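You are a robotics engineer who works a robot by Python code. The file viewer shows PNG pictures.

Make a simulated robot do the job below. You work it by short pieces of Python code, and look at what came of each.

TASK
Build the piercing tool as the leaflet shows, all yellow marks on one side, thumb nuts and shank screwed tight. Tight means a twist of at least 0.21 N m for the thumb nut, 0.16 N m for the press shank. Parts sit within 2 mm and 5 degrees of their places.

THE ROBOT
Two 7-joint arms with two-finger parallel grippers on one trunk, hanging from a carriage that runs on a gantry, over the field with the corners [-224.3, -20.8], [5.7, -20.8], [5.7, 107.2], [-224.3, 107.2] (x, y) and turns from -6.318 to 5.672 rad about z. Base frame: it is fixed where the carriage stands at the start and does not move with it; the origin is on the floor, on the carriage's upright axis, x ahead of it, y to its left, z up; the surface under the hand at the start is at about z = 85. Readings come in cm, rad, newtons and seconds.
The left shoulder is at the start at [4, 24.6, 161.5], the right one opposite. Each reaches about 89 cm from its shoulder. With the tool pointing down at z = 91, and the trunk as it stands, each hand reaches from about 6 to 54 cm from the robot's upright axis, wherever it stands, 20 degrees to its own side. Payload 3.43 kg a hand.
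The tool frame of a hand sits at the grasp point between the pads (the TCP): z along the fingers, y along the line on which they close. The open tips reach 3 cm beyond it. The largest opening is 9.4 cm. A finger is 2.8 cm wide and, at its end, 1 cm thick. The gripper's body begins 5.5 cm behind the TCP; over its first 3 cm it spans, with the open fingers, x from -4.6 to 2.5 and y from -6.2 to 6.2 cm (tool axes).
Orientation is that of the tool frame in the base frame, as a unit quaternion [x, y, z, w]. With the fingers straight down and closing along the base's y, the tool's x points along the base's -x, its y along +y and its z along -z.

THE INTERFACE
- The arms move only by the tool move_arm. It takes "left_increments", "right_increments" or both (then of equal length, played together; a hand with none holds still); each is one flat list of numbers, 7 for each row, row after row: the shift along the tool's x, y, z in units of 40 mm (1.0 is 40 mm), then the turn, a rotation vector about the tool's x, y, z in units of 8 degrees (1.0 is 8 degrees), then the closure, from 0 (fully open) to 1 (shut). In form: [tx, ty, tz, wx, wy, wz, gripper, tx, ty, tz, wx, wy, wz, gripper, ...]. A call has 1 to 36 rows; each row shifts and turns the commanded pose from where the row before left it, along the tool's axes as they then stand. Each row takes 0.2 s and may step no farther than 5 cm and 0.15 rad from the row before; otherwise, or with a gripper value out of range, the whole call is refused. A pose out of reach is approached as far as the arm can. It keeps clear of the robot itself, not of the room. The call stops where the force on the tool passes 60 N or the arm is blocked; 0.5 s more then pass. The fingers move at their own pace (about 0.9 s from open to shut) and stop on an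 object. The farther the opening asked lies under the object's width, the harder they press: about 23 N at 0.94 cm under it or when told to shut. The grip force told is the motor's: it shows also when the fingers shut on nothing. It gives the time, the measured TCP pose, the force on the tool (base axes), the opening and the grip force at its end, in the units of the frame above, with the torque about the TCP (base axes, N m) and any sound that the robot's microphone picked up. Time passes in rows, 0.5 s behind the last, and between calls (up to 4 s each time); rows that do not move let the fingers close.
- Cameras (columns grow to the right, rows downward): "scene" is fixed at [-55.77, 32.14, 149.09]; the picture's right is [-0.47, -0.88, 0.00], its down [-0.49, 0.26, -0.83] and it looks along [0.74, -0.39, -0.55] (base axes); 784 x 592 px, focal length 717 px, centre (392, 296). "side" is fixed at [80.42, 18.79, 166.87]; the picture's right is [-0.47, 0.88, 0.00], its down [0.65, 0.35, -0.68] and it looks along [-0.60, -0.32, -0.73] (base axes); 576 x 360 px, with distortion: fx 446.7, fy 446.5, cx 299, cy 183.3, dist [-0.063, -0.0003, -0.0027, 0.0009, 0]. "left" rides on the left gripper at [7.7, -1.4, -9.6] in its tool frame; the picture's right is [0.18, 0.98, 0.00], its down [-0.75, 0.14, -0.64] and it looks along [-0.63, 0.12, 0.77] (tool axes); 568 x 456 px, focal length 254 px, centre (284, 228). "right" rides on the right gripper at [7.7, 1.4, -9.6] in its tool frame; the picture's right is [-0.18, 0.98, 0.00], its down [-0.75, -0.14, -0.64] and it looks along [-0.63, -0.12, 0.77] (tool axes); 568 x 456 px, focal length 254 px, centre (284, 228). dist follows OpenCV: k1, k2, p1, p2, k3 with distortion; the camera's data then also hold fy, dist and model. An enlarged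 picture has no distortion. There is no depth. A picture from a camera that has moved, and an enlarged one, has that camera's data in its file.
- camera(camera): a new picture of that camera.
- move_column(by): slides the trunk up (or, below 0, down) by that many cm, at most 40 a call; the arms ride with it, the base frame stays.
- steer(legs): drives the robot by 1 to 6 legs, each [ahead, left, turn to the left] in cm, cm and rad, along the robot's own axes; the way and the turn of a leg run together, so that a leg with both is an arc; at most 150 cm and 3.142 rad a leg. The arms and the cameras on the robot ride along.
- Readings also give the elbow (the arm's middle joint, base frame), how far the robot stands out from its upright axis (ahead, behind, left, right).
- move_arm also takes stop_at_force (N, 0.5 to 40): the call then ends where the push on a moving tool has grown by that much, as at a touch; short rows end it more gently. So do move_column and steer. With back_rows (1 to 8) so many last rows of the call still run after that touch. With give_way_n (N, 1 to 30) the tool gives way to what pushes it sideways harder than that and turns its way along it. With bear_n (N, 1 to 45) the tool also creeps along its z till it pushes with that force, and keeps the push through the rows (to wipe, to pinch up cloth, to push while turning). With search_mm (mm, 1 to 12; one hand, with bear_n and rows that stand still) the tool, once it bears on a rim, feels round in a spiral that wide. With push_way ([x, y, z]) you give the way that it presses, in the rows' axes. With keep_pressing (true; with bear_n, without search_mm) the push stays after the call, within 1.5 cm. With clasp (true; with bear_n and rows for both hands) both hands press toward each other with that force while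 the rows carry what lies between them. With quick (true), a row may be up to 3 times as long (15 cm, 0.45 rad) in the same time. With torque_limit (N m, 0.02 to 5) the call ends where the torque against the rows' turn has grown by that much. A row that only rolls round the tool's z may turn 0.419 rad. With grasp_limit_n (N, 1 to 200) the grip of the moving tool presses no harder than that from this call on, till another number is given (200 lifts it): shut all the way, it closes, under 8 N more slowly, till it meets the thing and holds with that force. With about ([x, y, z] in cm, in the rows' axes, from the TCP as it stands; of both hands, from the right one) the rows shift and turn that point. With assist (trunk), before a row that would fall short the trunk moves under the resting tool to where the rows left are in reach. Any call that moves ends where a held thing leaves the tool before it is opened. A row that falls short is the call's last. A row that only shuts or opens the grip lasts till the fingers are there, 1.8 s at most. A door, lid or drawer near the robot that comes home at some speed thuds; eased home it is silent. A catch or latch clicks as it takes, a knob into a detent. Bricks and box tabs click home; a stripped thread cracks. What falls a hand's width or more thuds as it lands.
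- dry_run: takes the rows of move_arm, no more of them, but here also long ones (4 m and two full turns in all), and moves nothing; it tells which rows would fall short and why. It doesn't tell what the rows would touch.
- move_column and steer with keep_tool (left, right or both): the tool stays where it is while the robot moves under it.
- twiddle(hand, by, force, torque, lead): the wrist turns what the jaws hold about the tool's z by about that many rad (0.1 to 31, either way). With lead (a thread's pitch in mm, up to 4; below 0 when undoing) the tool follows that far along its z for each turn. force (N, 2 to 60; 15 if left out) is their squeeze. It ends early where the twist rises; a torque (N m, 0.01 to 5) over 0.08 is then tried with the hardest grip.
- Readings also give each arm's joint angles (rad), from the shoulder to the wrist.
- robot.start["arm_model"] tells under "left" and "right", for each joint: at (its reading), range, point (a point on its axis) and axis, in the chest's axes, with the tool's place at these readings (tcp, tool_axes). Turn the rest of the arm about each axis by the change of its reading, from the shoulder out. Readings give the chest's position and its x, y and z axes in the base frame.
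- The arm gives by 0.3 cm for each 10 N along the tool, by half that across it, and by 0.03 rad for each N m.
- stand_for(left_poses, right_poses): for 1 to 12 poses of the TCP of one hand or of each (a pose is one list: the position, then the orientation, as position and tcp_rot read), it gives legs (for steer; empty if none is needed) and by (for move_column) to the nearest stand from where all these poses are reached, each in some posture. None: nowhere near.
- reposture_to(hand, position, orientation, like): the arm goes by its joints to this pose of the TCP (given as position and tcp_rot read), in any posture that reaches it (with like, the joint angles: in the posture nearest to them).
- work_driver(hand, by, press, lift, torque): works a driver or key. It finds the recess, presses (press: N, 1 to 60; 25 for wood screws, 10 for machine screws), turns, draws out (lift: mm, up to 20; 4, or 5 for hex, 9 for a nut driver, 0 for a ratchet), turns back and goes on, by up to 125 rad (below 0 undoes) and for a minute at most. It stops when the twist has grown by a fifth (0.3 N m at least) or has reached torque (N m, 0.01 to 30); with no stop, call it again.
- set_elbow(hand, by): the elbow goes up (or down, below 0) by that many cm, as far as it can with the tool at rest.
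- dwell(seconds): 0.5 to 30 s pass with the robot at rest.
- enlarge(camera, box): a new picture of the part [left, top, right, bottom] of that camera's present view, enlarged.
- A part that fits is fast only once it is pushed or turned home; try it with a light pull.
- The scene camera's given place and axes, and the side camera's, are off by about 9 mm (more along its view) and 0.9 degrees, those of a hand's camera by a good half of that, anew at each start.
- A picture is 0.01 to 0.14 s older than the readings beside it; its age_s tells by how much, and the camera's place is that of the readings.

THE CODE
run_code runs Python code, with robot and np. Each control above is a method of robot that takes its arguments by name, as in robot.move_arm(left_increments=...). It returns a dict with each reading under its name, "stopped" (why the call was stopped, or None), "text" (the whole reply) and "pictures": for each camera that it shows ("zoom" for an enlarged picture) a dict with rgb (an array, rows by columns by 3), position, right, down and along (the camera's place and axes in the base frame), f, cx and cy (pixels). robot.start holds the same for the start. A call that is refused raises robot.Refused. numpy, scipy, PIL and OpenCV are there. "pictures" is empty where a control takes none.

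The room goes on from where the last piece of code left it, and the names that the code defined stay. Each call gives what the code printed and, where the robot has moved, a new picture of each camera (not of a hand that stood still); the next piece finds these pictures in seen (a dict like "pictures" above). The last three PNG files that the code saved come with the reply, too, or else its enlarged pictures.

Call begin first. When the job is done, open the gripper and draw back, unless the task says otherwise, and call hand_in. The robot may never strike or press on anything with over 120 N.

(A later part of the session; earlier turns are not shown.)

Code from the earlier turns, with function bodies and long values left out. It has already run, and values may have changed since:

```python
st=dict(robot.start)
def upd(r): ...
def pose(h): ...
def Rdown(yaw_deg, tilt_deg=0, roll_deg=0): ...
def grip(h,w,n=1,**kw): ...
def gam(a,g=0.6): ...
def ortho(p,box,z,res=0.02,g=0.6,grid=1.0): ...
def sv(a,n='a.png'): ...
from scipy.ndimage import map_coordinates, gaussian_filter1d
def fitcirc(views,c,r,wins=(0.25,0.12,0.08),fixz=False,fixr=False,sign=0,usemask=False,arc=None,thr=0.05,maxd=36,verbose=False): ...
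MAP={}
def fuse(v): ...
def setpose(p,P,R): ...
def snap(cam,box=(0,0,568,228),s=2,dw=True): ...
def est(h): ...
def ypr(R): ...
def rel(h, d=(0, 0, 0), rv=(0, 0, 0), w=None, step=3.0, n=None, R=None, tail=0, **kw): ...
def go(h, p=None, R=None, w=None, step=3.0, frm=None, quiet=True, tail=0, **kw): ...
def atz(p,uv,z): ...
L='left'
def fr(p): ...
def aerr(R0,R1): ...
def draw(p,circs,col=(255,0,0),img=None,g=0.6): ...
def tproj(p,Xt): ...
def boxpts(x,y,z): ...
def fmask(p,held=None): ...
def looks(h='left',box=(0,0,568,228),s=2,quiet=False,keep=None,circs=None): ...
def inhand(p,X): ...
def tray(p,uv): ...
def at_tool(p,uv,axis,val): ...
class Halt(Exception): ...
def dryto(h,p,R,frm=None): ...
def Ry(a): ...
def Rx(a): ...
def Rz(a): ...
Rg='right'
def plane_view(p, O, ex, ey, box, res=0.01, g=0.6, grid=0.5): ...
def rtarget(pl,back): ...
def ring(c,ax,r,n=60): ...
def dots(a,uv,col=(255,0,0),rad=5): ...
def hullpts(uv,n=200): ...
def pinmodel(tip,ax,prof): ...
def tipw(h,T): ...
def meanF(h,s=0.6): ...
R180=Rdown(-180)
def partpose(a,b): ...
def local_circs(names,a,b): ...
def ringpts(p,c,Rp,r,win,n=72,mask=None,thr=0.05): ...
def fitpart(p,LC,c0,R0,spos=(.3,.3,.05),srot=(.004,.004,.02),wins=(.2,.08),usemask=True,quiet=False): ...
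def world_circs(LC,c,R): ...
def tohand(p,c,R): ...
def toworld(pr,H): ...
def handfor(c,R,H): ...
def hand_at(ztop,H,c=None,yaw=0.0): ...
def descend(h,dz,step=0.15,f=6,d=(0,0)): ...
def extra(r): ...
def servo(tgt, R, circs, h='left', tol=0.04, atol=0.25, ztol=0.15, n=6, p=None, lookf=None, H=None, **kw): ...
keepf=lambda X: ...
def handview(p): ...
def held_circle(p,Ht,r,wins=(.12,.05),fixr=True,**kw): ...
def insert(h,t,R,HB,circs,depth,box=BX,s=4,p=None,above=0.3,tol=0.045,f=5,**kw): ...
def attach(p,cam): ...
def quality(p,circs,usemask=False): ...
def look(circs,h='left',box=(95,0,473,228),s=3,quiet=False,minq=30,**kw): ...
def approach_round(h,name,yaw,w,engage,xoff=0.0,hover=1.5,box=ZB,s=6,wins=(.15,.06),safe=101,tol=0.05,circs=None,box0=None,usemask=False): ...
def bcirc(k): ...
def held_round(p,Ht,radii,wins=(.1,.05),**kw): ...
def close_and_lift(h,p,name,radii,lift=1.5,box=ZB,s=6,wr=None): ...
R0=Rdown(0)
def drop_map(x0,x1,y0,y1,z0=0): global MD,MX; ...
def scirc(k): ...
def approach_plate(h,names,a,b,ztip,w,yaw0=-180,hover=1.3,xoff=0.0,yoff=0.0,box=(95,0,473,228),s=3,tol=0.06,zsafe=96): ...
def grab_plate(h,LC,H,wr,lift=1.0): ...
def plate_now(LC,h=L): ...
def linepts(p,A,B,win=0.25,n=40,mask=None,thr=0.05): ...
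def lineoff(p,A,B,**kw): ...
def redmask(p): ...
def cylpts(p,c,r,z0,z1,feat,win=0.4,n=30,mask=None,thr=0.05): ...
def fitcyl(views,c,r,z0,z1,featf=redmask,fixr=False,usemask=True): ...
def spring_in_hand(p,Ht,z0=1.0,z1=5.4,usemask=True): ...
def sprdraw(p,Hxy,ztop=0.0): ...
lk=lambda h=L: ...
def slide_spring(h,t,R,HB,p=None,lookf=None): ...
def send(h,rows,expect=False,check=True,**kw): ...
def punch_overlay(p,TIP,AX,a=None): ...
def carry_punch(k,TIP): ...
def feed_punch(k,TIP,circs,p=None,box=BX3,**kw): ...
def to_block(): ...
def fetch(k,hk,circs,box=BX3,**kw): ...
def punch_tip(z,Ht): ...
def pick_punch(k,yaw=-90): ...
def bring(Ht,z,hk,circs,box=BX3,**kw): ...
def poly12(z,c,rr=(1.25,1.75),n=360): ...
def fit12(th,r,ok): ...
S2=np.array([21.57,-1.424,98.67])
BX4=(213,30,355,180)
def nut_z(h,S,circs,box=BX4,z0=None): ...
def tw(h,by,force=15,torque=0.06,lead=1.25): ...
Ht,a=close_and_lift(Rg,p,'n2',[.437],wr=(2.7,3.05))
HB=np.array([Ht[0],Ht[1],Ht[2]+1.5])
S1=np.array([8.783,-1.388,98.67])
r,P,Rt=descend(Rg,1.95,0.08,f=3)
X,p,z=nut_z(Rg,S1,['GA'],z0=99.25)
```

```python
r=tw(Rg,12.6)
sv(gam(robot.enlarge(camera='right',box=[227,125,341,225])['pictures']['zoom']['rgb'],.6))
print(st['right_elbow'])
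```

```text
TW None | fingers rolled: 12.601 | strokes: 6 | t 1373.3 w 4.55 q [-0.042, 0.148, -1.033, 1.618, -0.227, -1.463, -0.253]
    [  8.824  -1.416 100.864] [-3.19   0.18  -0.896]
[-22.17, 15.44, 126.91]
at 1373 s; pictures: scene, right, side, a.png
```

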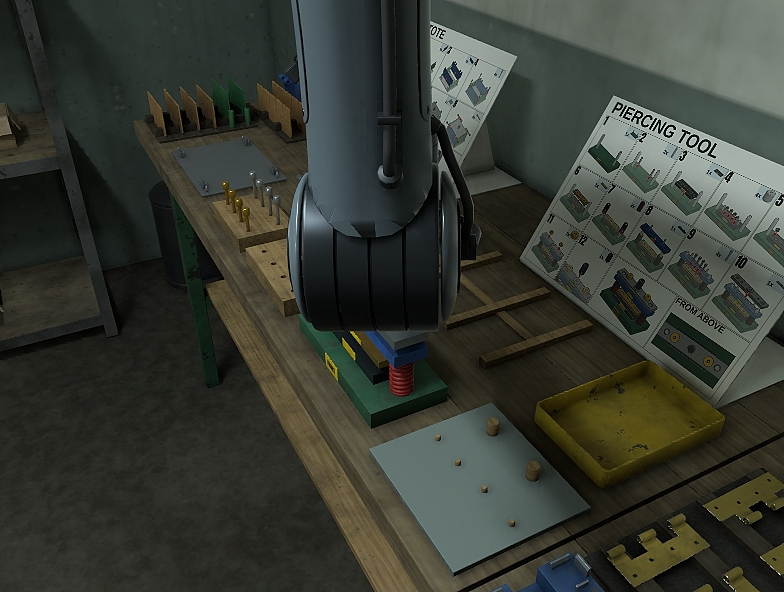

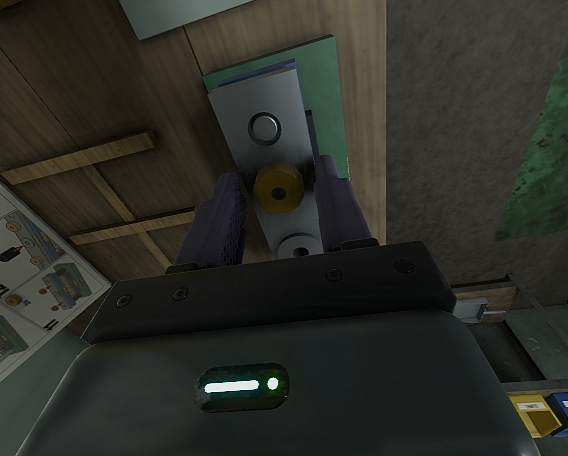

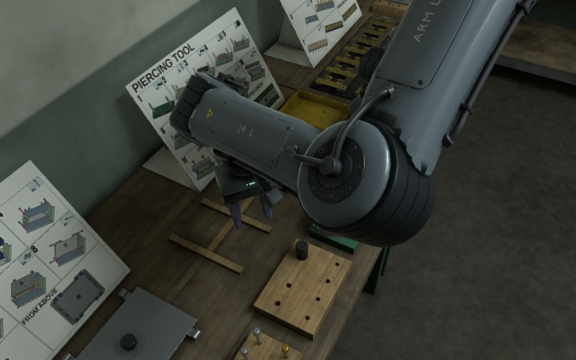

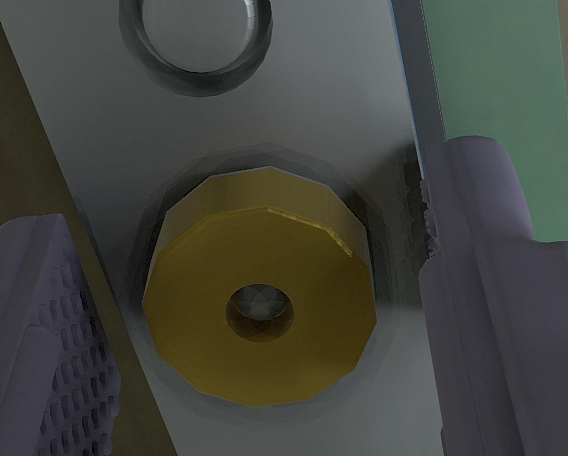

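```python
X,p,z=nut_z(Rg,S1,['GA'],z0=98.97)
HN=np.array([0,0,1.87])
p=servo([S1[0],S1[1],X[2]],Rdown(-1),['GA'],Rg,tol=0.06,atol=0.5,ztol=0.1,H=HN,box=BX4,s=4,usemask=True,n=4,p=p)
r=tw(Rg,15)
sv(gam(robot.enlarge(camera='right',box=[227,125,341,225])['pictures']['zoom']['rgb'],.6))
```

```text
nut top (array([ 8.791, -1.363, 98.927]), (72, 72, 0.0023)) hand [  8.843  -1.343 100.846] [-3.193  0.18  -0.891]
   servo err [-0.053 -0.016 -0.049] [ 0.884 -0.213  2.191]
   servo err [ 0.076  0.042 -0.021] [-0.047  0.203  0.049]
   servo err [ 0.042 -0.035 -0.044] [-0.082  0.191  0.15 ]
TW the twist at the wrist rose to the torque asked for | fingers rolled: 11.188 | strokes: 6 | stopped: the twist at the wrist rose to the torque asked for | t 1425.7 w 4.6 q [-0.106, 0.119, -1.021, 1.614, 0.148, -1.45, 0.176]
    [  8.708  -1.415 100.475] [-49.951  -0.167   0.769]
at 1426 s; pictures: scene, right, side, a.png
```

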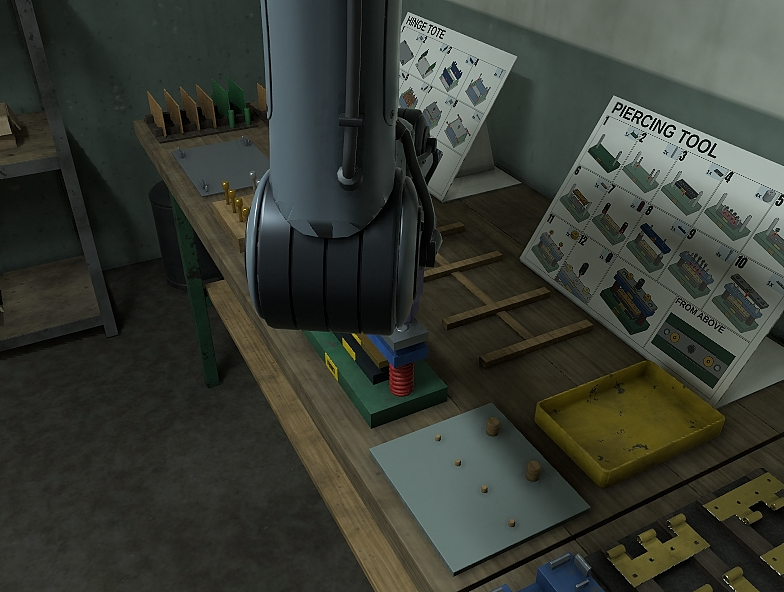

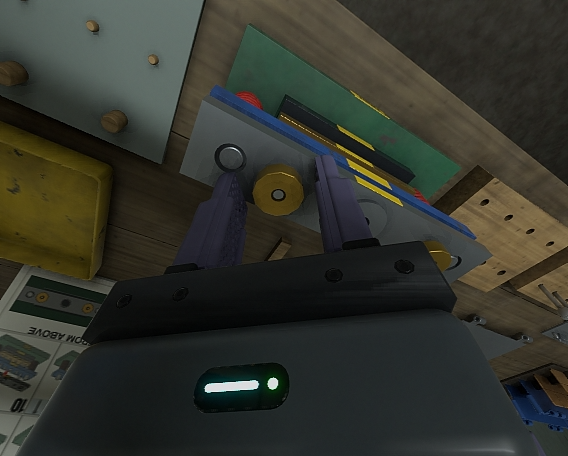

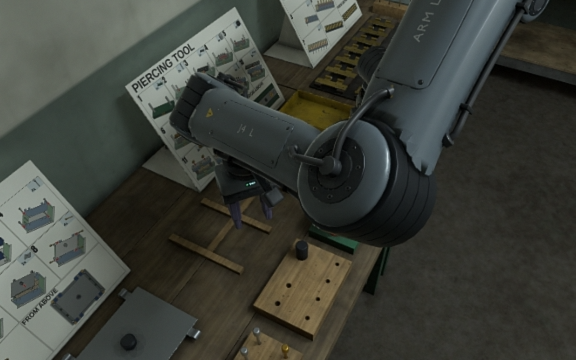

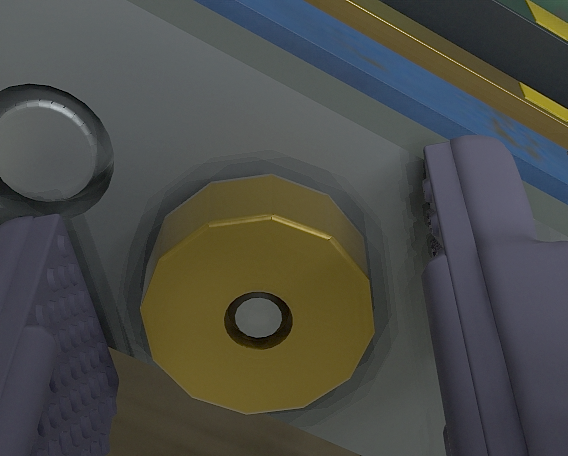

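```python
def flats(z,X,r0=(1.25,1.75)):
    th,rs,a=poly12(z,X,r0)
    f=a[...,0]-a[...,2];g=-gaussian_filter1d(f,2,axis=1,order=1,mode='nearest');r=rs[g.argmax(1)]
    d=z['C'][:2]-X[:2];ok=np.cos(th-np.arctan2(d[1],d[0]))<-0.2
    return fit12(th,r,ok)
X,p,z=nut_z(Rg,S1,['GA'],box=(190,100,300,200),z0=98.7)
fl=flats(z,X);print(fl)
yaw=ypr(p['Rt'])[0];print('hand vs flats',(yaw-fl[0]+15)%30-15)
sv(ortho(z,(6.8,10.8,-3.4,.6),X[2],res=0.008))
```

```text
nut top (array([ 8.773, -1.393, 98.74 ]), (72, 72, 0.0016)) hand [  8.789  -1.445 100.487] [-49.949  -0.171   0.77 ]
(np.float64(6.629282351533384), array([ 1.449, -0.017,  0.043]), np.float64(0.00313564980347341))
hand vs flats 3.421339941119257
at 1426 s; pictures: scene, side, a.png
```

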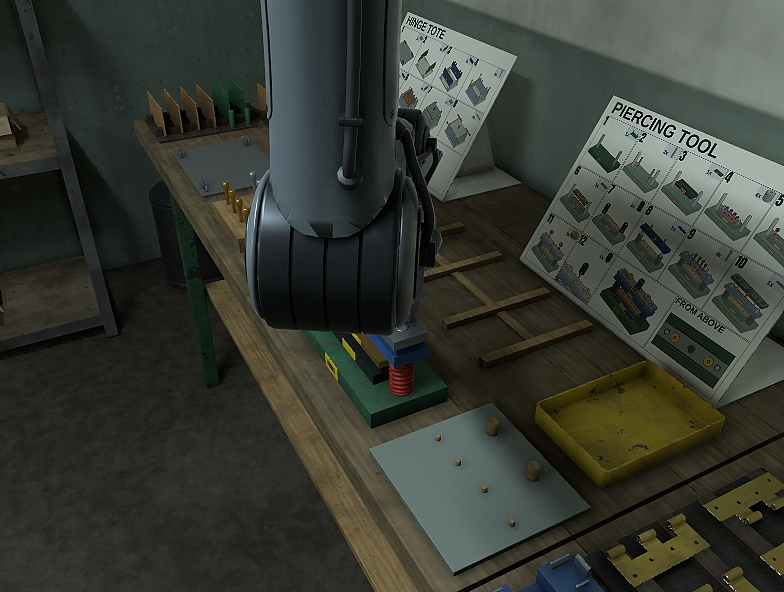

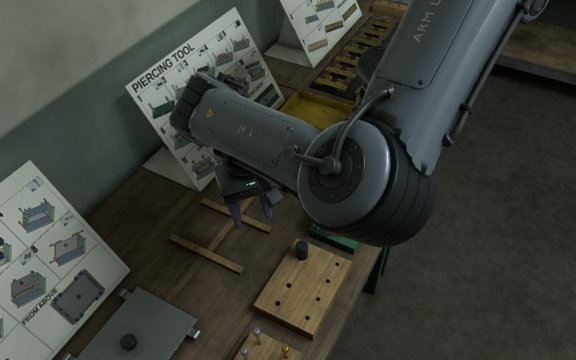

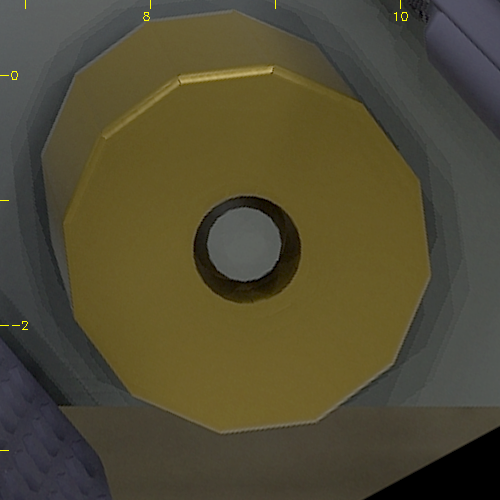

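```python
def Tz(h,n=3):
    v=[]
    for i in range(n):
        upd(robot.dwell(seconds=0.5));v.append(st[h+'_wrist_torque'][2])
    return np.mean(v)
def tighten(h,target,maxdeg=90,t0=0.0):
    tot=0;T=Tz(h)-t0;print('  start T %.3f'%T,st[h+'_mean force'],st[h+'_grip_width'])
    while tot<maxdeg and abs(T)<target:
        s=3.0 if abs(T)<0.15 else 1.5
        r=send(h,[[0,0,0,0,0,s/16,1.0]]*2,check=False);tot+=s
        T=Tz(h,2 if abs(T)<.15 else 4)-t0;print('  %.1f deg T %.3f'%(tot,T),'yaw %.1f'%ypr(pose(h)[1])[0],st[h+'_mean force'],st[h+'_grip_width'])
    return T
go(Rg,np.array([S1[0],S1[1],98.72+1.87]),Rdown(6.6),frm=fr(p),stop_at_force=4)
p=servo([S1[0],S1[1],98.72],Rdown(6.6),['GA'],Rg,tol=0.05,atol=0.5,ztol=0.1,H=HN,box=BX4,s=4,usemask=True,n=5)
t0=Tz(Rg,5);print('zero',t0)
grip(Rg,0,2)
T=tighten(Rg,0.27,maxdeg=45,t0=t0)
sv(gam(robot.enlarge(camera='right',box=[227,125,341,225])['pictures']['zoom']['rgb'],.6))
```

```text
servo err [ 0.025  0.026 -0.06 ] [-0.081  0.272  0.019]
zero 0.006
  start T -0.016 [0.01, 0.47, 0.54] 2.89
  3.0 deg T 0.034 yaw 3.9 [-0.75, -0.09, 0.0] 2.89
  6.0 deg T 0.044 yaw 0.6 [0.01, 0.09, -0.19] 2.89
  9.0 deg T 0.014 yaw -2.3 [0.2, 0.35, -0.06] 2.89
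  12.0 deg T 0.029 yaw -5.5 [-0.08, 0.47, 0.07] 2.89
  15.0 deg T -0.001 yaw -8.3 [-0.35, 0.19, 0.24] 2.89
  18.0 deg T -0.016 yaw -11.5 [0.24, -0.08, -0.3] 2.89
  21.0 deg T 0.029 yaw -14.3 [-0.43, 0.02, 0.2] 2.89
  24.0 deg T 0.004 yaw -17.4 [-1.11, -2.1, 0.26] 2.89
  27.0 deg T 0.059 yaw -20.5 [0.59, -0.76, -0.27] 2.89
  30.0 deg T 0.069 yaw -23.7 [-0.85, -2.96, 0.05] 2.89
  33.0 deg T 0.069 yaw -26.5 [0.06, -0.28, 0.32] 2.89
  36.0 deg T 0.044 yaw -29.5 [-0.8, -2.23, -0.17] 2.89
  39.0 deg T 0.079 yaw -32.4 [-1.39, -2.62, -0.07] 2.89
  42.0 deg T 0.069 yaw -35.4 [-1.24, -2.75, 0.08] 2.89
  45.0 deg T -0.006 yaw -38.4 [-0.52, 0.41, 3.28] 2.89
at 1459 s; pictures: scene, right, side, a.png
```

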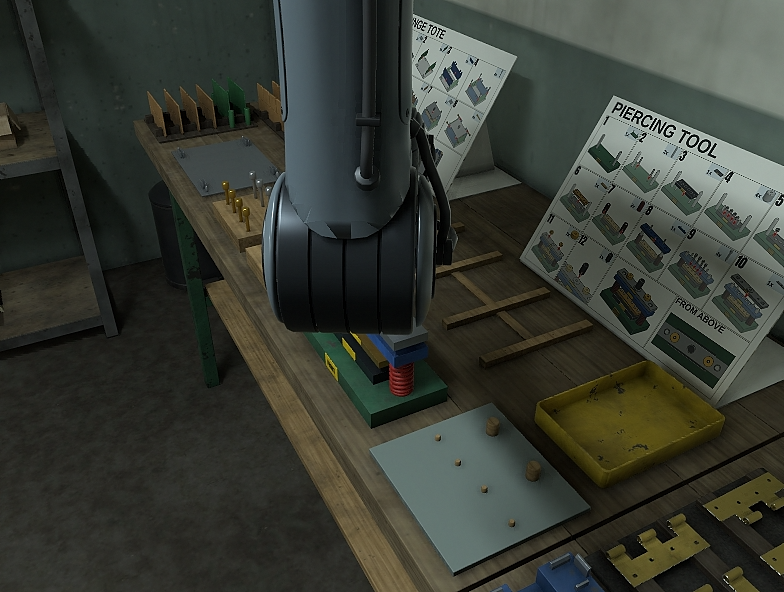

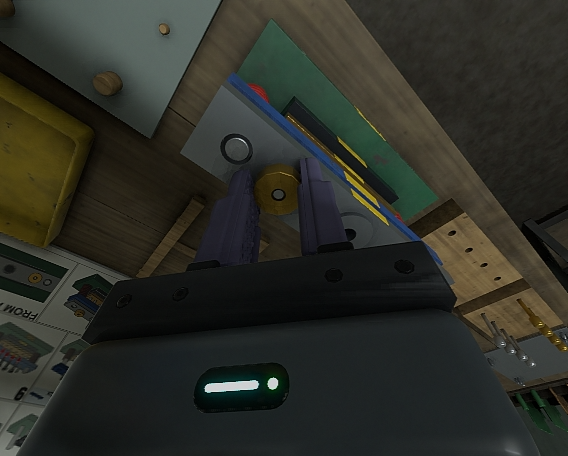

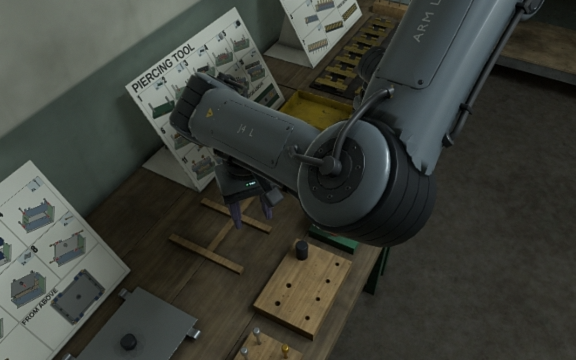

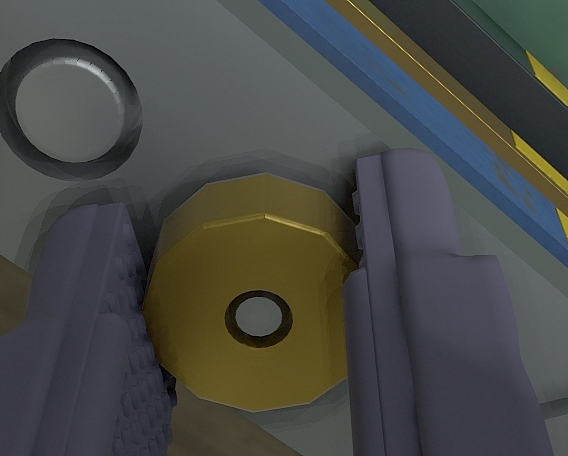

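```python
T=tighten(Rg,0.27,maxdeg=75,t0=t0)
sv(gam(robot.enlarge(camera='right',box=[227,125,341,225])['pictures']['zoom']['rgb'],.6))
```

```text
start T -0.009 [-0.47, -0.03, 3.0] 2.89
  3.0 deg T 0.064 yaw -41.5 [-0.11, 0.05, -0.06] 2.89
  6.0 deg T 0.079 yaw -44.3 [-0.82, -1.89, 0.17] 2.89
  9.0 deg T 0.024 yaw -47.4 [0.11, -0.35, -0.11] 2.89
  12.0 deg T 0.069 yaw -50.4 [2.08, -1.57, 0.05] 2.89
  15.0 deg T 0.004 yaw -53.4 [-0.02, 0.14, 0.51] 2.89
  18.0 deg T -0.001 yaw -56.3 [-0.37, 0.21, 0.2] 2.89
  21.0 deg T 0.014 yaw -59.5 [-1.0, -2.05, 0.55] 2.89
  24.0 deg T 0.089 yaw -62.4 [-0.8, -2.31, 0.31] 2.89
  27.0 deg T 0.104 yaw -65.2 [0.25, -3.86, -0.04] 2.89
  30.0 deg T 0.009 yaw -68.2 [0.14, 0.0, 0.26] 2.89
  33.0 deg T 0.029 yaw -71.3 [0.42, 0.07, 0.16] 2.89
  36.0 deg T 0.004 yaw -74.2 [-0.47, 0.12, -0.16] 2.89
  39.0 deg T 0.069 yaw -77.4 [0.4, -1.12, -3.55] 2.89
  42.0 deg T 0.064 yaw -80.3 [0.11, -0.26, 0.09] 2.89
  45.0 deg T 0.089 yaw -83.4 [1.87, -1.06, 0.0] 2.89
  48.0 deg T 0.109 yaw -86.4 [2.17, -1.11, -0.3] 2.89
  51.0 deg T 0.114 yaw -89.4 [-0.06, -0.29, 0.29] 2.89
  54.0 deg T 0.074 yaw -92.3 [-0.05, -0.15, 0.64] 2.89
  57.0 deg T 0.059 yaw -95.4 [0.49, -0.71, -0.24] 2.89
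  60.0 deg T 0.094 yaw -98.2 [2.3, -1.04, -0.24] 2.89
  63.0 deg T 0.099 yaw -101.3 [0.52, -0.81, 0.1] 2.89
  66.0 deg T 0.119 yaw -104.1 [0.07, -0.59, 0.05] 2.89
  69.0 deg T 0.119 yaw -107.2 [0.34, -1.01, -0.85] 2.89
  72.0 deg T 0.059 yaw -110.5 [0.55, -1.1, -0.73] 2.89
  75.0 deg T 0.104 yaw -113.1 [0.57, -1.4, -4.57] 2.89
at 1502 s; pictures: scene, right, side, a.png
```

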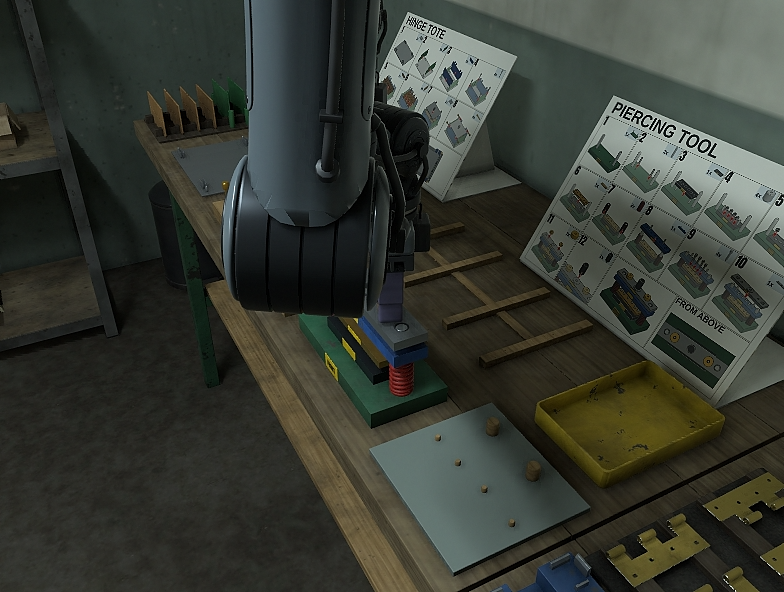

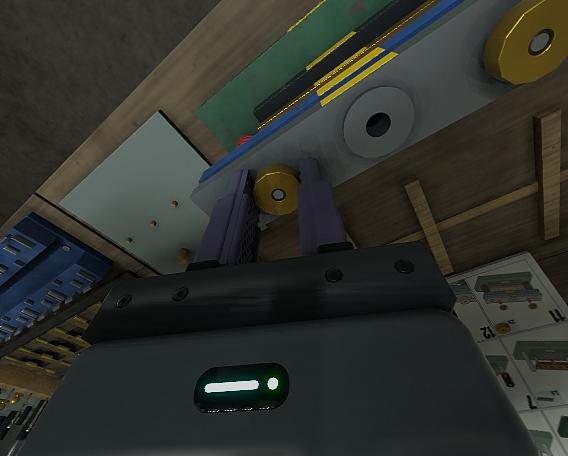

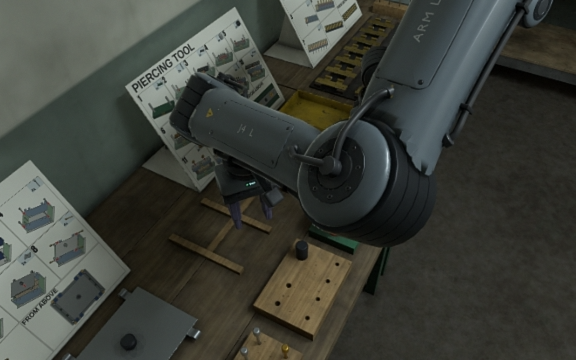

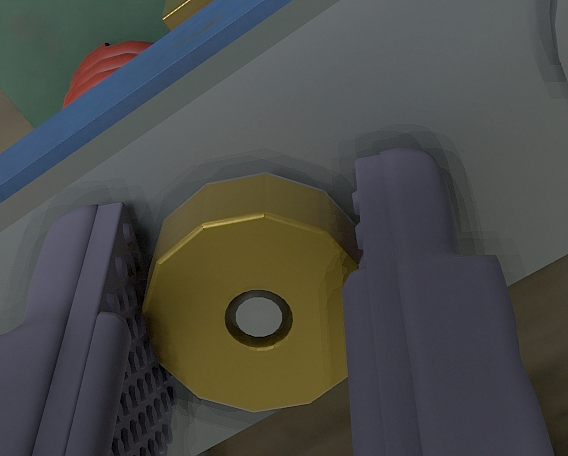

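```python
def regrip(h,S,ztop,circs,yaw,w=4.4,H=HN,box=BX4):
    grip(h,w,2);P,R=est(h);y0=ypr(R)[0]
    n=int(np.ceil(abs(yaw-y0)/90))
    for y in np.linspace(y0,yaw,n+1)[1:]:
        go(h,np.array([S[0],S[1],ztop+H[2]+0.1]),Rdown(y))
    p=servo([S[0],S[1],ztop],Rdown(yaw),circs,h,tol=0.055,atol=0.5,ztol=0.1,H=H,box=box,s=4,usemask=True,n=5)
    return p
def turn(h,deg,lim,rate=4.0,lead=0.125):
    n=int(round(deg/rate));r=send(h,[[0,0,lead*rate/360/4,0,0,rate/8,1.0]]*n,torque_limit=lim,expect=True)
    print('  turn:',r['stopped'],'yaw %.1f'%ypr(pose(h)[1])[0],'T',st[h+'_wrist_torque'],'F',st[h+'_ft_force'],'w',st[h+'_grip_width'],'q7',st[h+'_joint angles'][6]);return r
p=regrip(Rg,S1,98.68,['GA'],6.9)
X,p,z=nut_z(Rg,S1,['GA'],z0=98.7);print(flats(z,X))
grip(Rg,0,2)
r=turn(Rg,140,0.25)
print(Tz(Rg,4))
sv(gam(robot.enlarge(camera='right',box=[227,125,341,225])['pictures']['zoom']['rgb'],.6))
```

```text
servo err [-0.087  0.074 -0.07 ] [-0.109  0.156 -0.071]
   servo err [0.015 0.017 0.025] [-0.17   0.169 -0.046]
  nut top (array([ 8.782, -1.401, 98.783]), (71, 72, 0.0016)) hand [  8.77   -1.408 100.526] [ 6.946 -0.192  0.149]
(np.float64(7.159391042886635), array([ 1.429, -0.011,  0.003]), np.float64(0.0017796665698633115))
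   >> stopped in row 7 (right hand): the torque grew by the amount asked; the commanded pose is now the measured one
  turn: stopped in row 7 (right hand): the torque grew by the amount asked; the commanded pose is now the measured one yaw -11.9 T [0.0, 0.01, -0.13] F [0.4, 0.0, 0.1] w 2.86 q7 -0.168
-0.0125
at 1516 s; pictures: scene, right, side, a.png
```

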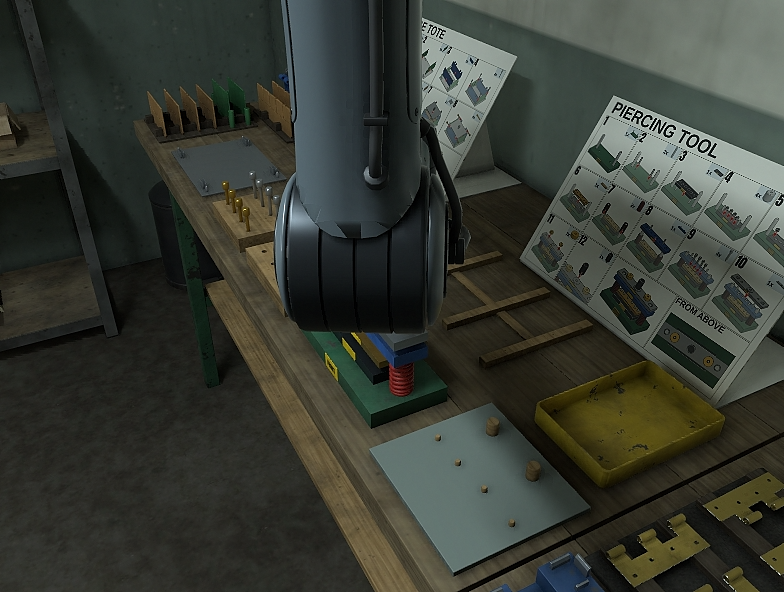

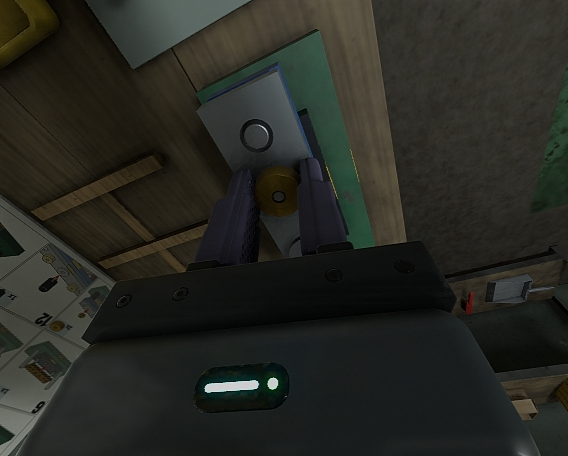

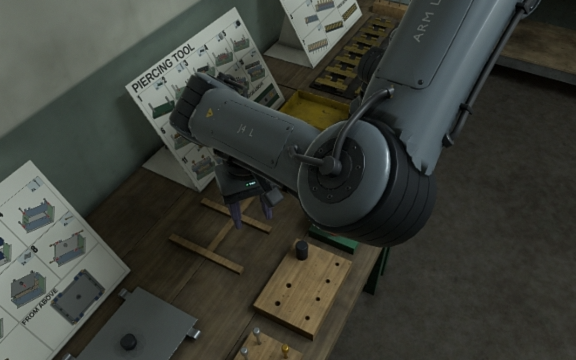

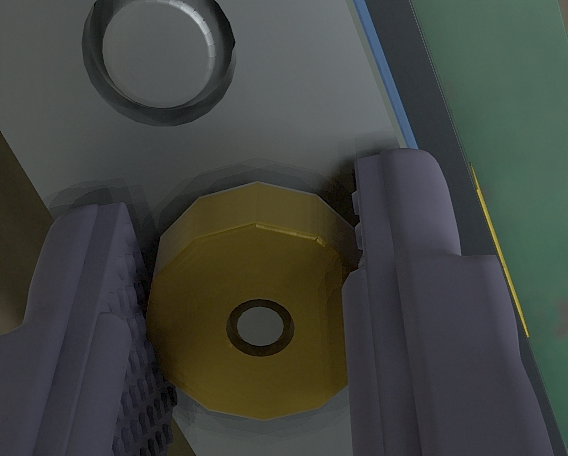

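```python
def tighten2(h,target,maxdeg=15,s=1.0,t0=0.0):
    tot=0;T=Tz(h)-t0;print('  start T %.3f'%T,st[h+'_mean force'],st[h+'_grip_width'])
    while tot<maxdeg and T<target:
        r=send(h,[[0,0,0,0,0,s/8,1.0]],check=False);tot+=s;T1=st[h+'_wrist_torque'][2]
        T=Tz(h,3)-t0;print('  %.1f deg T %.2f then %.3f'%(tot,T1,T),'yaw %.1f'%ypr(pose(h)[1])[0],st[h+'_mean force'],st[h+'_grip_width'])
    return T
T=tighten2(Rg,0.26,maxdeg=12,t0=t0)
sv(gam(robot.enlarge(camera='right',box=[227,125,341,225])['pictures']['zoom']['rgb'],.6))
```

```text
start T -0.029 [-0.4, -0.15, 0.39] 2.86
  1.0 deg T 0.30 then 0.107 yaw -12.4 [-0.3, -0.09, 0.12] 2.86
  2.0 deg T 0.29 then 0.074 yaw -13.3 [0.47, -0.05, 0.05] 2.86
  3.0 deg T 0.30 then 0.087 yaw -14.3 [0.16, 0.04, -0.07] 2.86
  4.0 deg T 0.23 then 0.067 yaw -15.4 [0.12, -0.16, 0.11] 2.86
  5.0 deg T 0.23 then 0.081 yaw -16.2 [1.95, -1.36, -0.12] 2.86
  6.0 deg T 0.31 then 0.111 yaw -17.2 [-0.31, 0.03, 0.27] 2.86
  7.0 deg T 0.25 then 0.107 yaw -18.4 [0.3, 0.09, 0.37] 2.86
  8.0 deg T 0.32 then 0.114 yaw -19.2 [0.08, -0.2, 0.42] 2.86
  9.0 deg T 0.29 then 0.114 yaw -20.5 [0.05, 0.31, 0.5] 2.86
  10.0 deg T 0.29 then 0.061 yaw -21.2 [0.08, 0.02, 0.33] 2.86
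  11.0 deg T 0.31 then 0.094 yaw -22.3 [0.05, -0.11, 0.38] 2.86
  12.0 deg T 0.28 then 0.127 yaw -23.3 [0.65, 2.51, 0.49] 2.86
at 1540 s; pictures: scene, right, side, a.png
```

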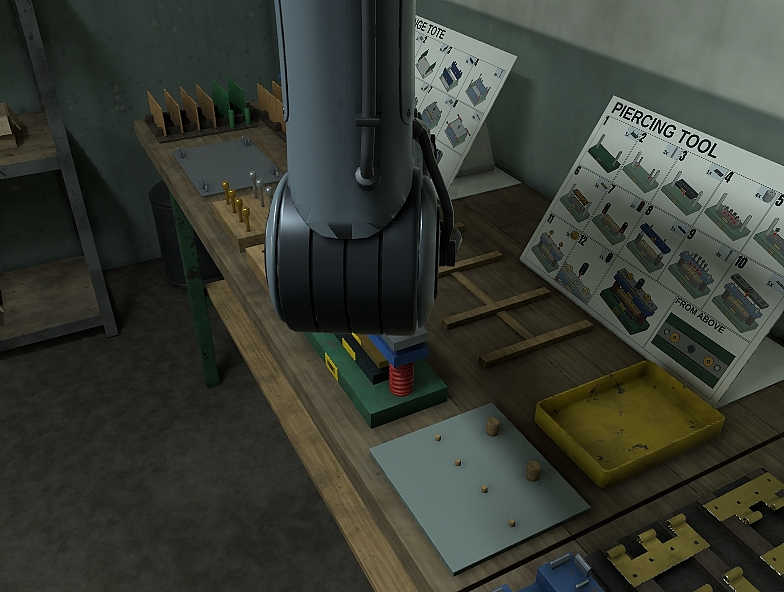

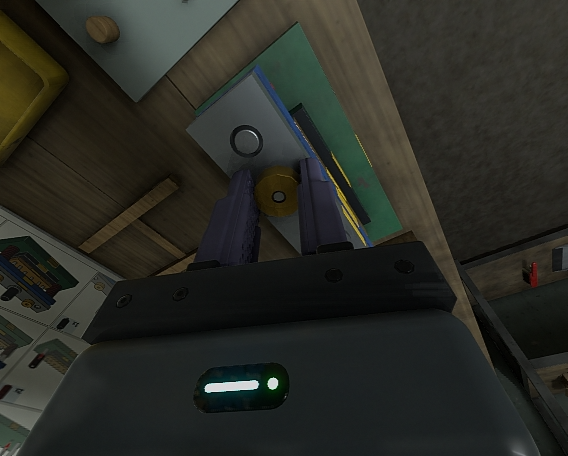

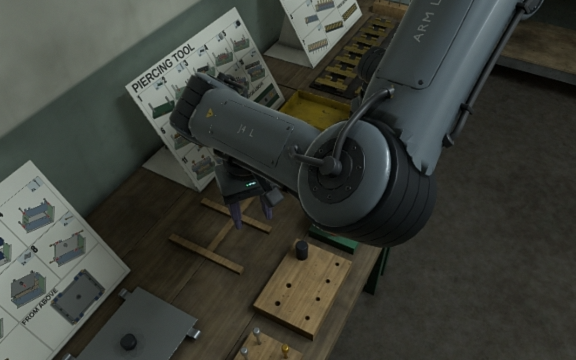

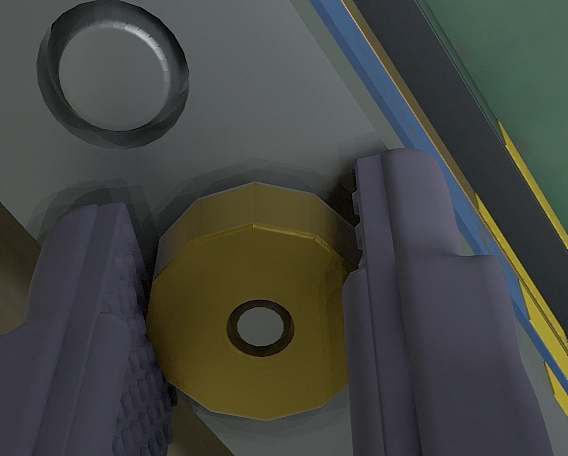

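```python
grip(Rg,4.4,2)
X,p,z=nut_z(Rg,S1,['GA'],box=(190,60,320,190),z0=98.68);FL2=flats(z,X);print(FL2)
rel(Rg,(0,0,2),step=.5,stop_at_force=4);rel(Rg,(0,0,3),step=1)
go(Rg,[-25,-10,106],Rdown(-60))
go(L,[S2[0],S2[1],105],R180)
print(st['left_joint angles'],st['left_elbow'])
go(L,[S2[0],S2[1],102.5],R180,stop_at_force=4)
p=servo([S2[0],S2[1],98.70+1.6],R180,['GB'],L,tol=0.15,atol=0.5,ztol=0.3,H=HN,box=BX4,s=4,usemask=True,n=3)
X,p,z=nut_z(L,S2,['GB'],z0=98.7);FL1=flats(z,X);print(FL1)
sv(draw(z,[np.r_[X,.437]]))
```

```text
  nut top (array([ 8.787, -1.383, 98.801]), (72, 72, 0.0009)) hand [  8.685  -1.467 100.524] [-23.356  -0.219   0.183]
(np.float64(13.19058516273498), array([ 1.433, -0.022,  0.019]), np.float64(0.0021020730604862474))
[0.211, 0.723, -1.059, 1.99, -1.326, -1.035, 0.85] [49.53, 8.5, 134.47]
   servo err [ 0.05   0.09  -0.318] [ 0.039 -0.033 -0.383]
   servo err [ 0.1   -0.073  0.123] [ 0.059 -0.023 -0.241]
  nut top (array([21.574, -1.443, 98.655]), (72, 72, 0.0041)) hand [ 21.471  -1.356 102.047] [-179.761   -0.021    0.061]
(np.float64(4.3576994150292085), array([ 1.437,  0.013, -0.   ]), np.float64(0.0018468064018406496))
at 1552 s; pictures: scene, right, left, side, a.png
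```

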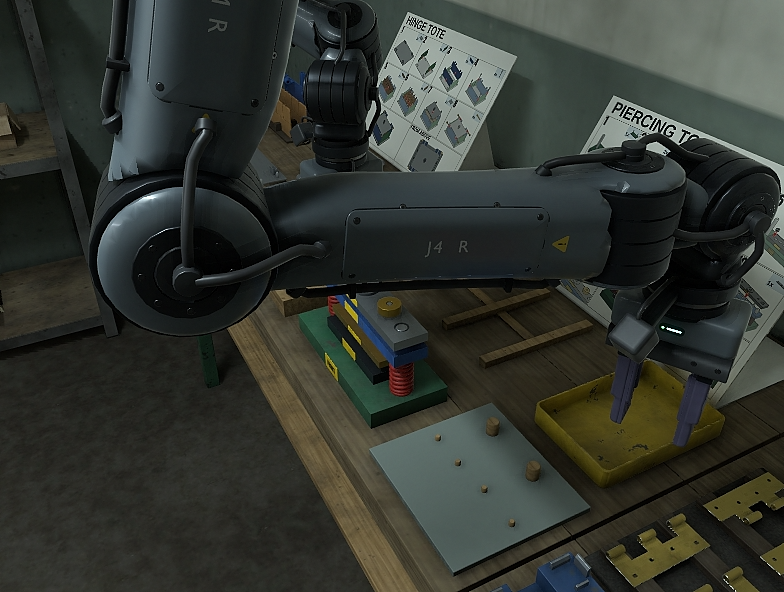

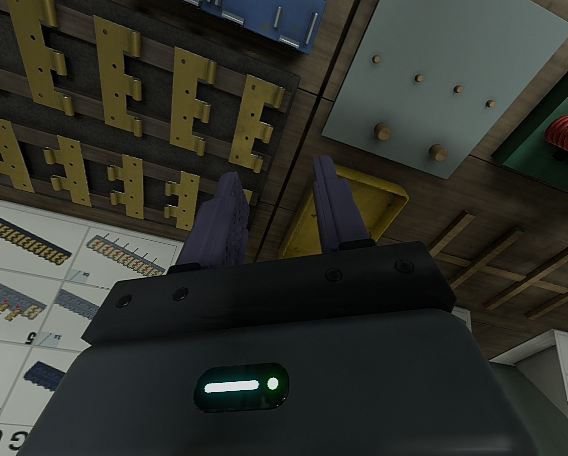

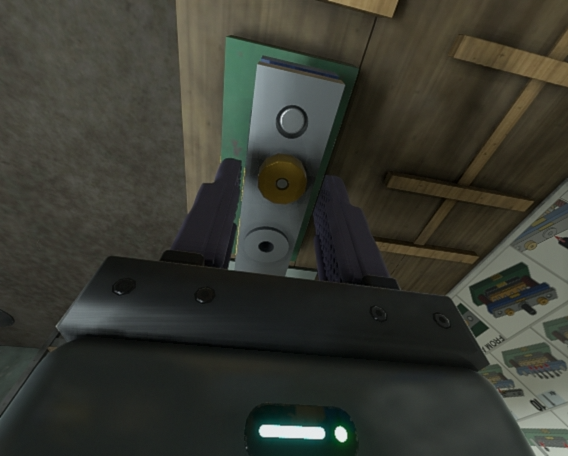

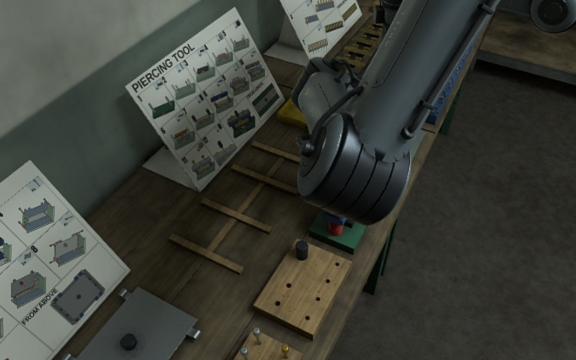

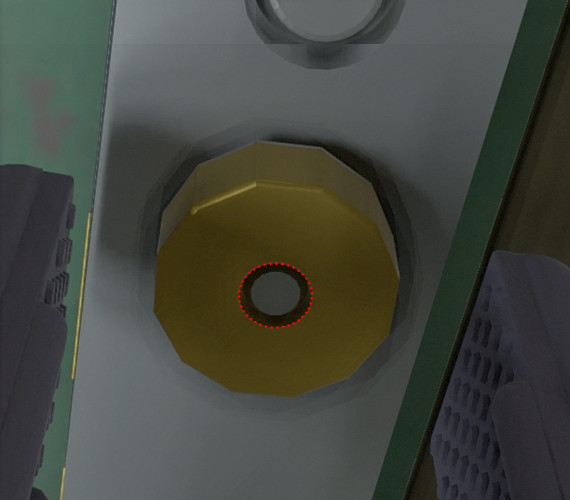

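```python
R=Rdown(-175.6)
go(L,np.array([S2[0],S2[1],98.68+1.87+0.3]),R,frm=fr(p),step=.5,stop_at_force=4)
p=servo([S2[0],S2[1],98.68],R,['GB'],L,tol=0.055,atol=0.5,ztol=0.1,H=HN,box=BX4,s=4,usemask=True,n=5)
tl0=Tz(L,4);print('zero',tl0)
grip(L,0,2);print(st['left_grip_width'],st['left_wrist_torque'])
T=tighten2(L,0.26,maxdeg=3,t0=tl0)
send(L,[[0,0,0,0,0,-0.3/8,1.0]],check=False);print(Tz(L,2))
r=turn(L,100,0.25)
sv(gam(robot.enlarge(camera='left',box=[227,125,341,225])['pictures']['zoom']['rgb'],.6))
```

```text
servo err [ 0.055 -0.098 -0.366] [-0.3    0.069 -0.064]
   servo err [ 0.023  0.036 -0.072] [-0.279  0.035 -0.009]
zero 0.01
2.88 [0.01, -0.03, -0.06]
  start T -0.070 [0.11, -0.04, 0.05] 2.88
  1.0 deg T 0.26 then 0.090 yaw -176.4 [0.01, 0.29, 3.44] 2.88
  2.0 deg T 0.22 then 0.083 yaw -177.4 [0.46, 0.3, 3.52] 2.88
  3.0 deg T 0.22 then 0.073 yaw -178.2 [0.22, -0.08, 0.35] 2.88
0.08499999999999999
   >> stopped in row 17 (left hand): the torque grew by the amount asked; the commanded pose is now the measured one
  turn: stopped in row 17 (left hand): the torque grew by the amount asked; the commanded pose is now the measured one yaw 120.8 T [-0.01, 0.01, -0.11] F [-0.7, 1.1, 0.4] w 2.88 q7 -0.293
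at 1573 s; pictures: scene, left, side, a.png
```

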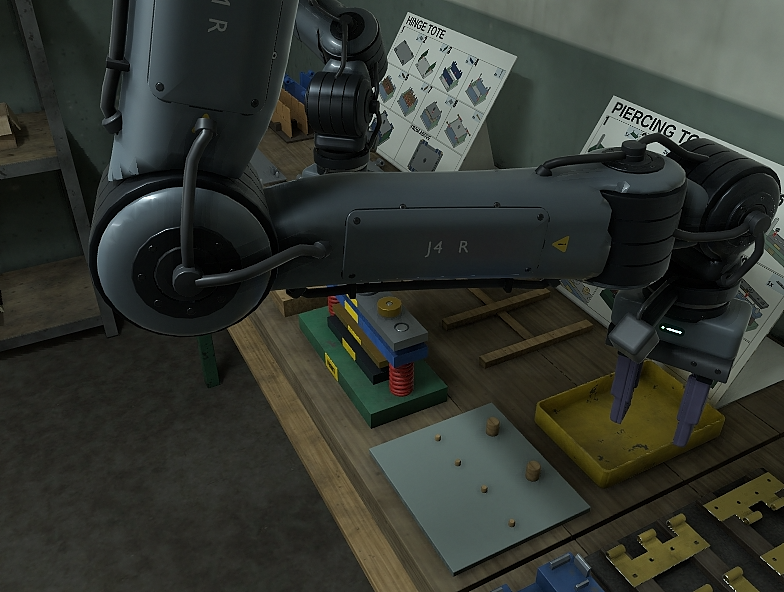

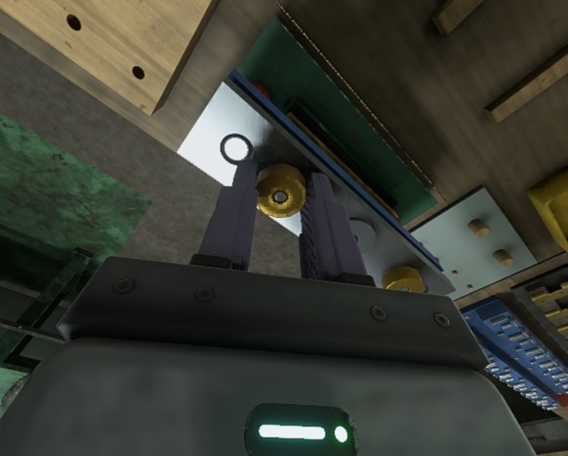

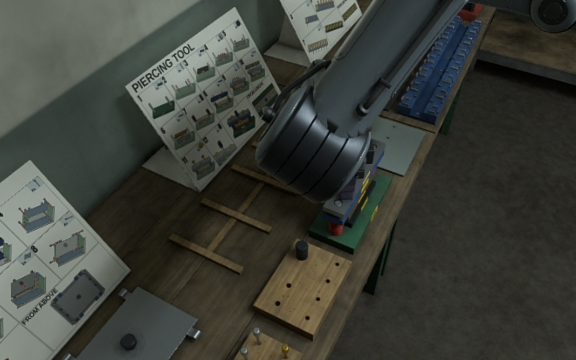

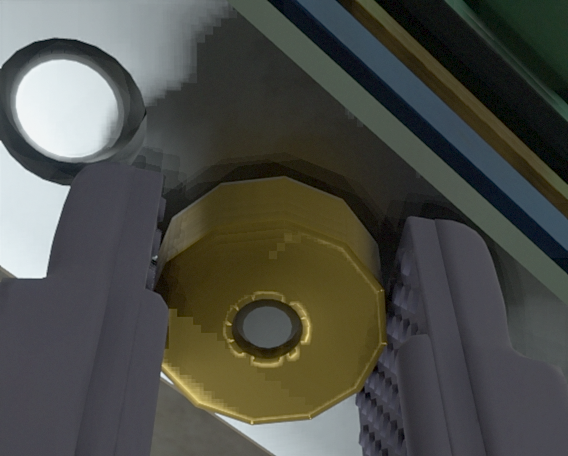

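```python
def nut_angle(h):
    z=snap(h,(227,125,341,225),5);q=handview(z)
    x,_=fitcirc([q],[0,0,-1.85],.437,wins=(.15,.05),fixz=True,fixr=True)
    return flats(q,x[:3])[0],z
a0,_=nut_angle(L)
T=tighten2(L,0.26,maxdeg=4,t0=tl0)
a1,z=nut_angle(L);print('flats in hand',a0,a1)
sv(gam(z['rgb'],.6))
```

```text
start T -0.043 [-0.43, 0.6, -0.22] 2.88
  1.0 deg T 0.27 then 0.150 yaw 120.7 [-0.5, 0.2, 0.15] 2.88
  2.0 deg T 0.30 then 0.153 yaw 119.7 [-0.21, -0.06, 0.21] 2.88
  3.0 deg T 0.27 then 0.103 yaw 118.4 [-0.49, 0.0, -0.16] 2.88
  4.0 deg T 0.30 then 0.097 yaw 117.6 [-0.08, -0.14, 0.03] 2.88
flats in hand 17.2762626987535 18.142412017192736
at 1583 s; pictures: scene, left, side, a.png
```

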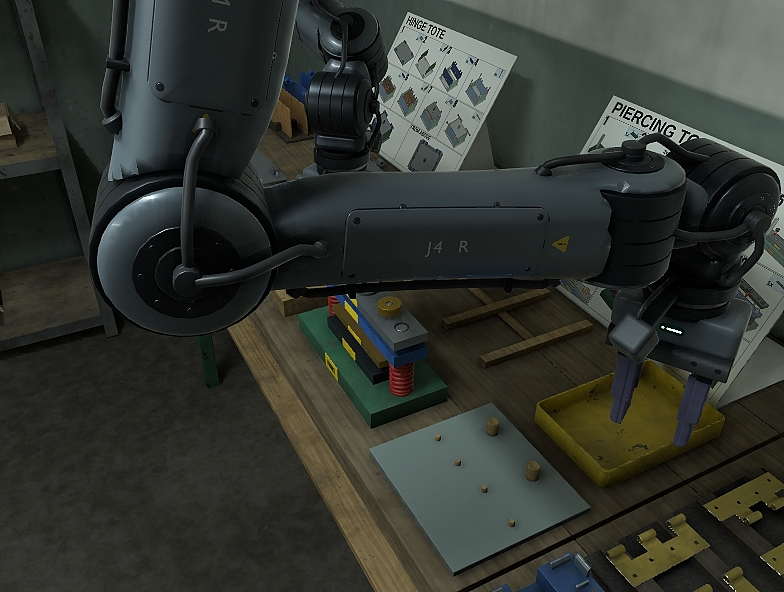

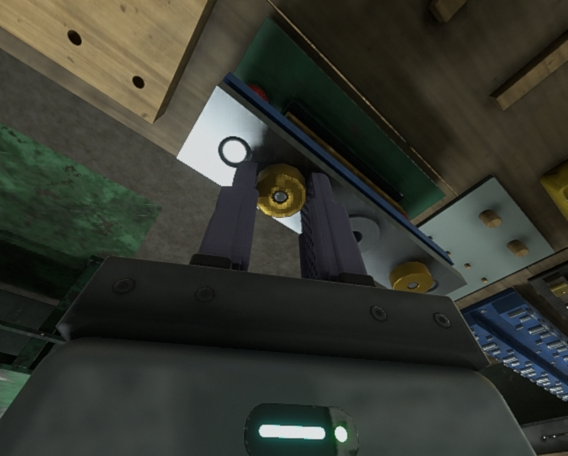

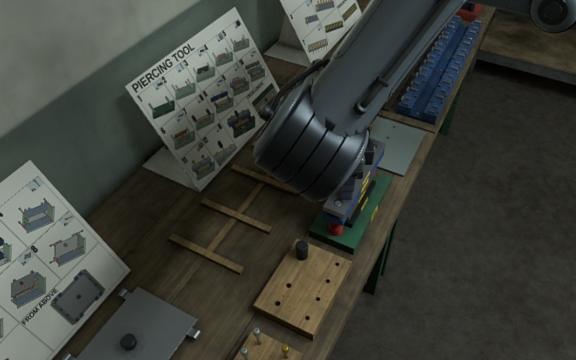

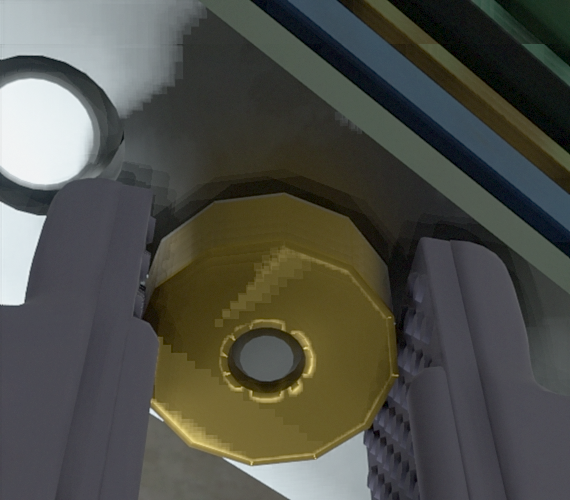

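```python
grip(L,4.4,2)
rel(L,(0,0,2),step=.5,stop_at_force=4);rel(L,(0,0,3),step=1)
go(L,[28,-5,105.5],Rdown(-170))
go(L,[34.1,-4.9,104],Rdown(-100),w=4.2)
print(st['left_joint angles'],st['left_elbow'])
p0=looks(L)
go(L,[34.1,-4.9,98],Rdown(-100),step=1.5,stop_at_force=5)
p=looks(L);z=snap(L,(227,110,341,210),5,dw=False);setpose(z,*fr(p))
sv(draw(z,['shank']));sv(ortho(z,(32,36.2,-7,-1.5),91.8,res=0.01,g=.45),'b.png')
```

```text
[0.098, 1.005, -0.873, 1.936, -1.059, -0.785, 1.84] [56.61, 11.7, 140.85]
  sift 240 med 0.22 corr [ 0.017 -0.048  0.097] [-0.031  0.02  -0.016] -> P [ 34.203  -4.915 104.044] ypr [-100.216    0.236    0.107]
  sift 178 med 0.22 corr [-0.032 -0.001  0.1  ] [-0.025 -0.001 -0.011] -> P [34.069 -4.957 98.123] ypr [-99.906  -0.093  -0.083]
at 1595 s; pictures: scene, left, side, a.png, b.png
```

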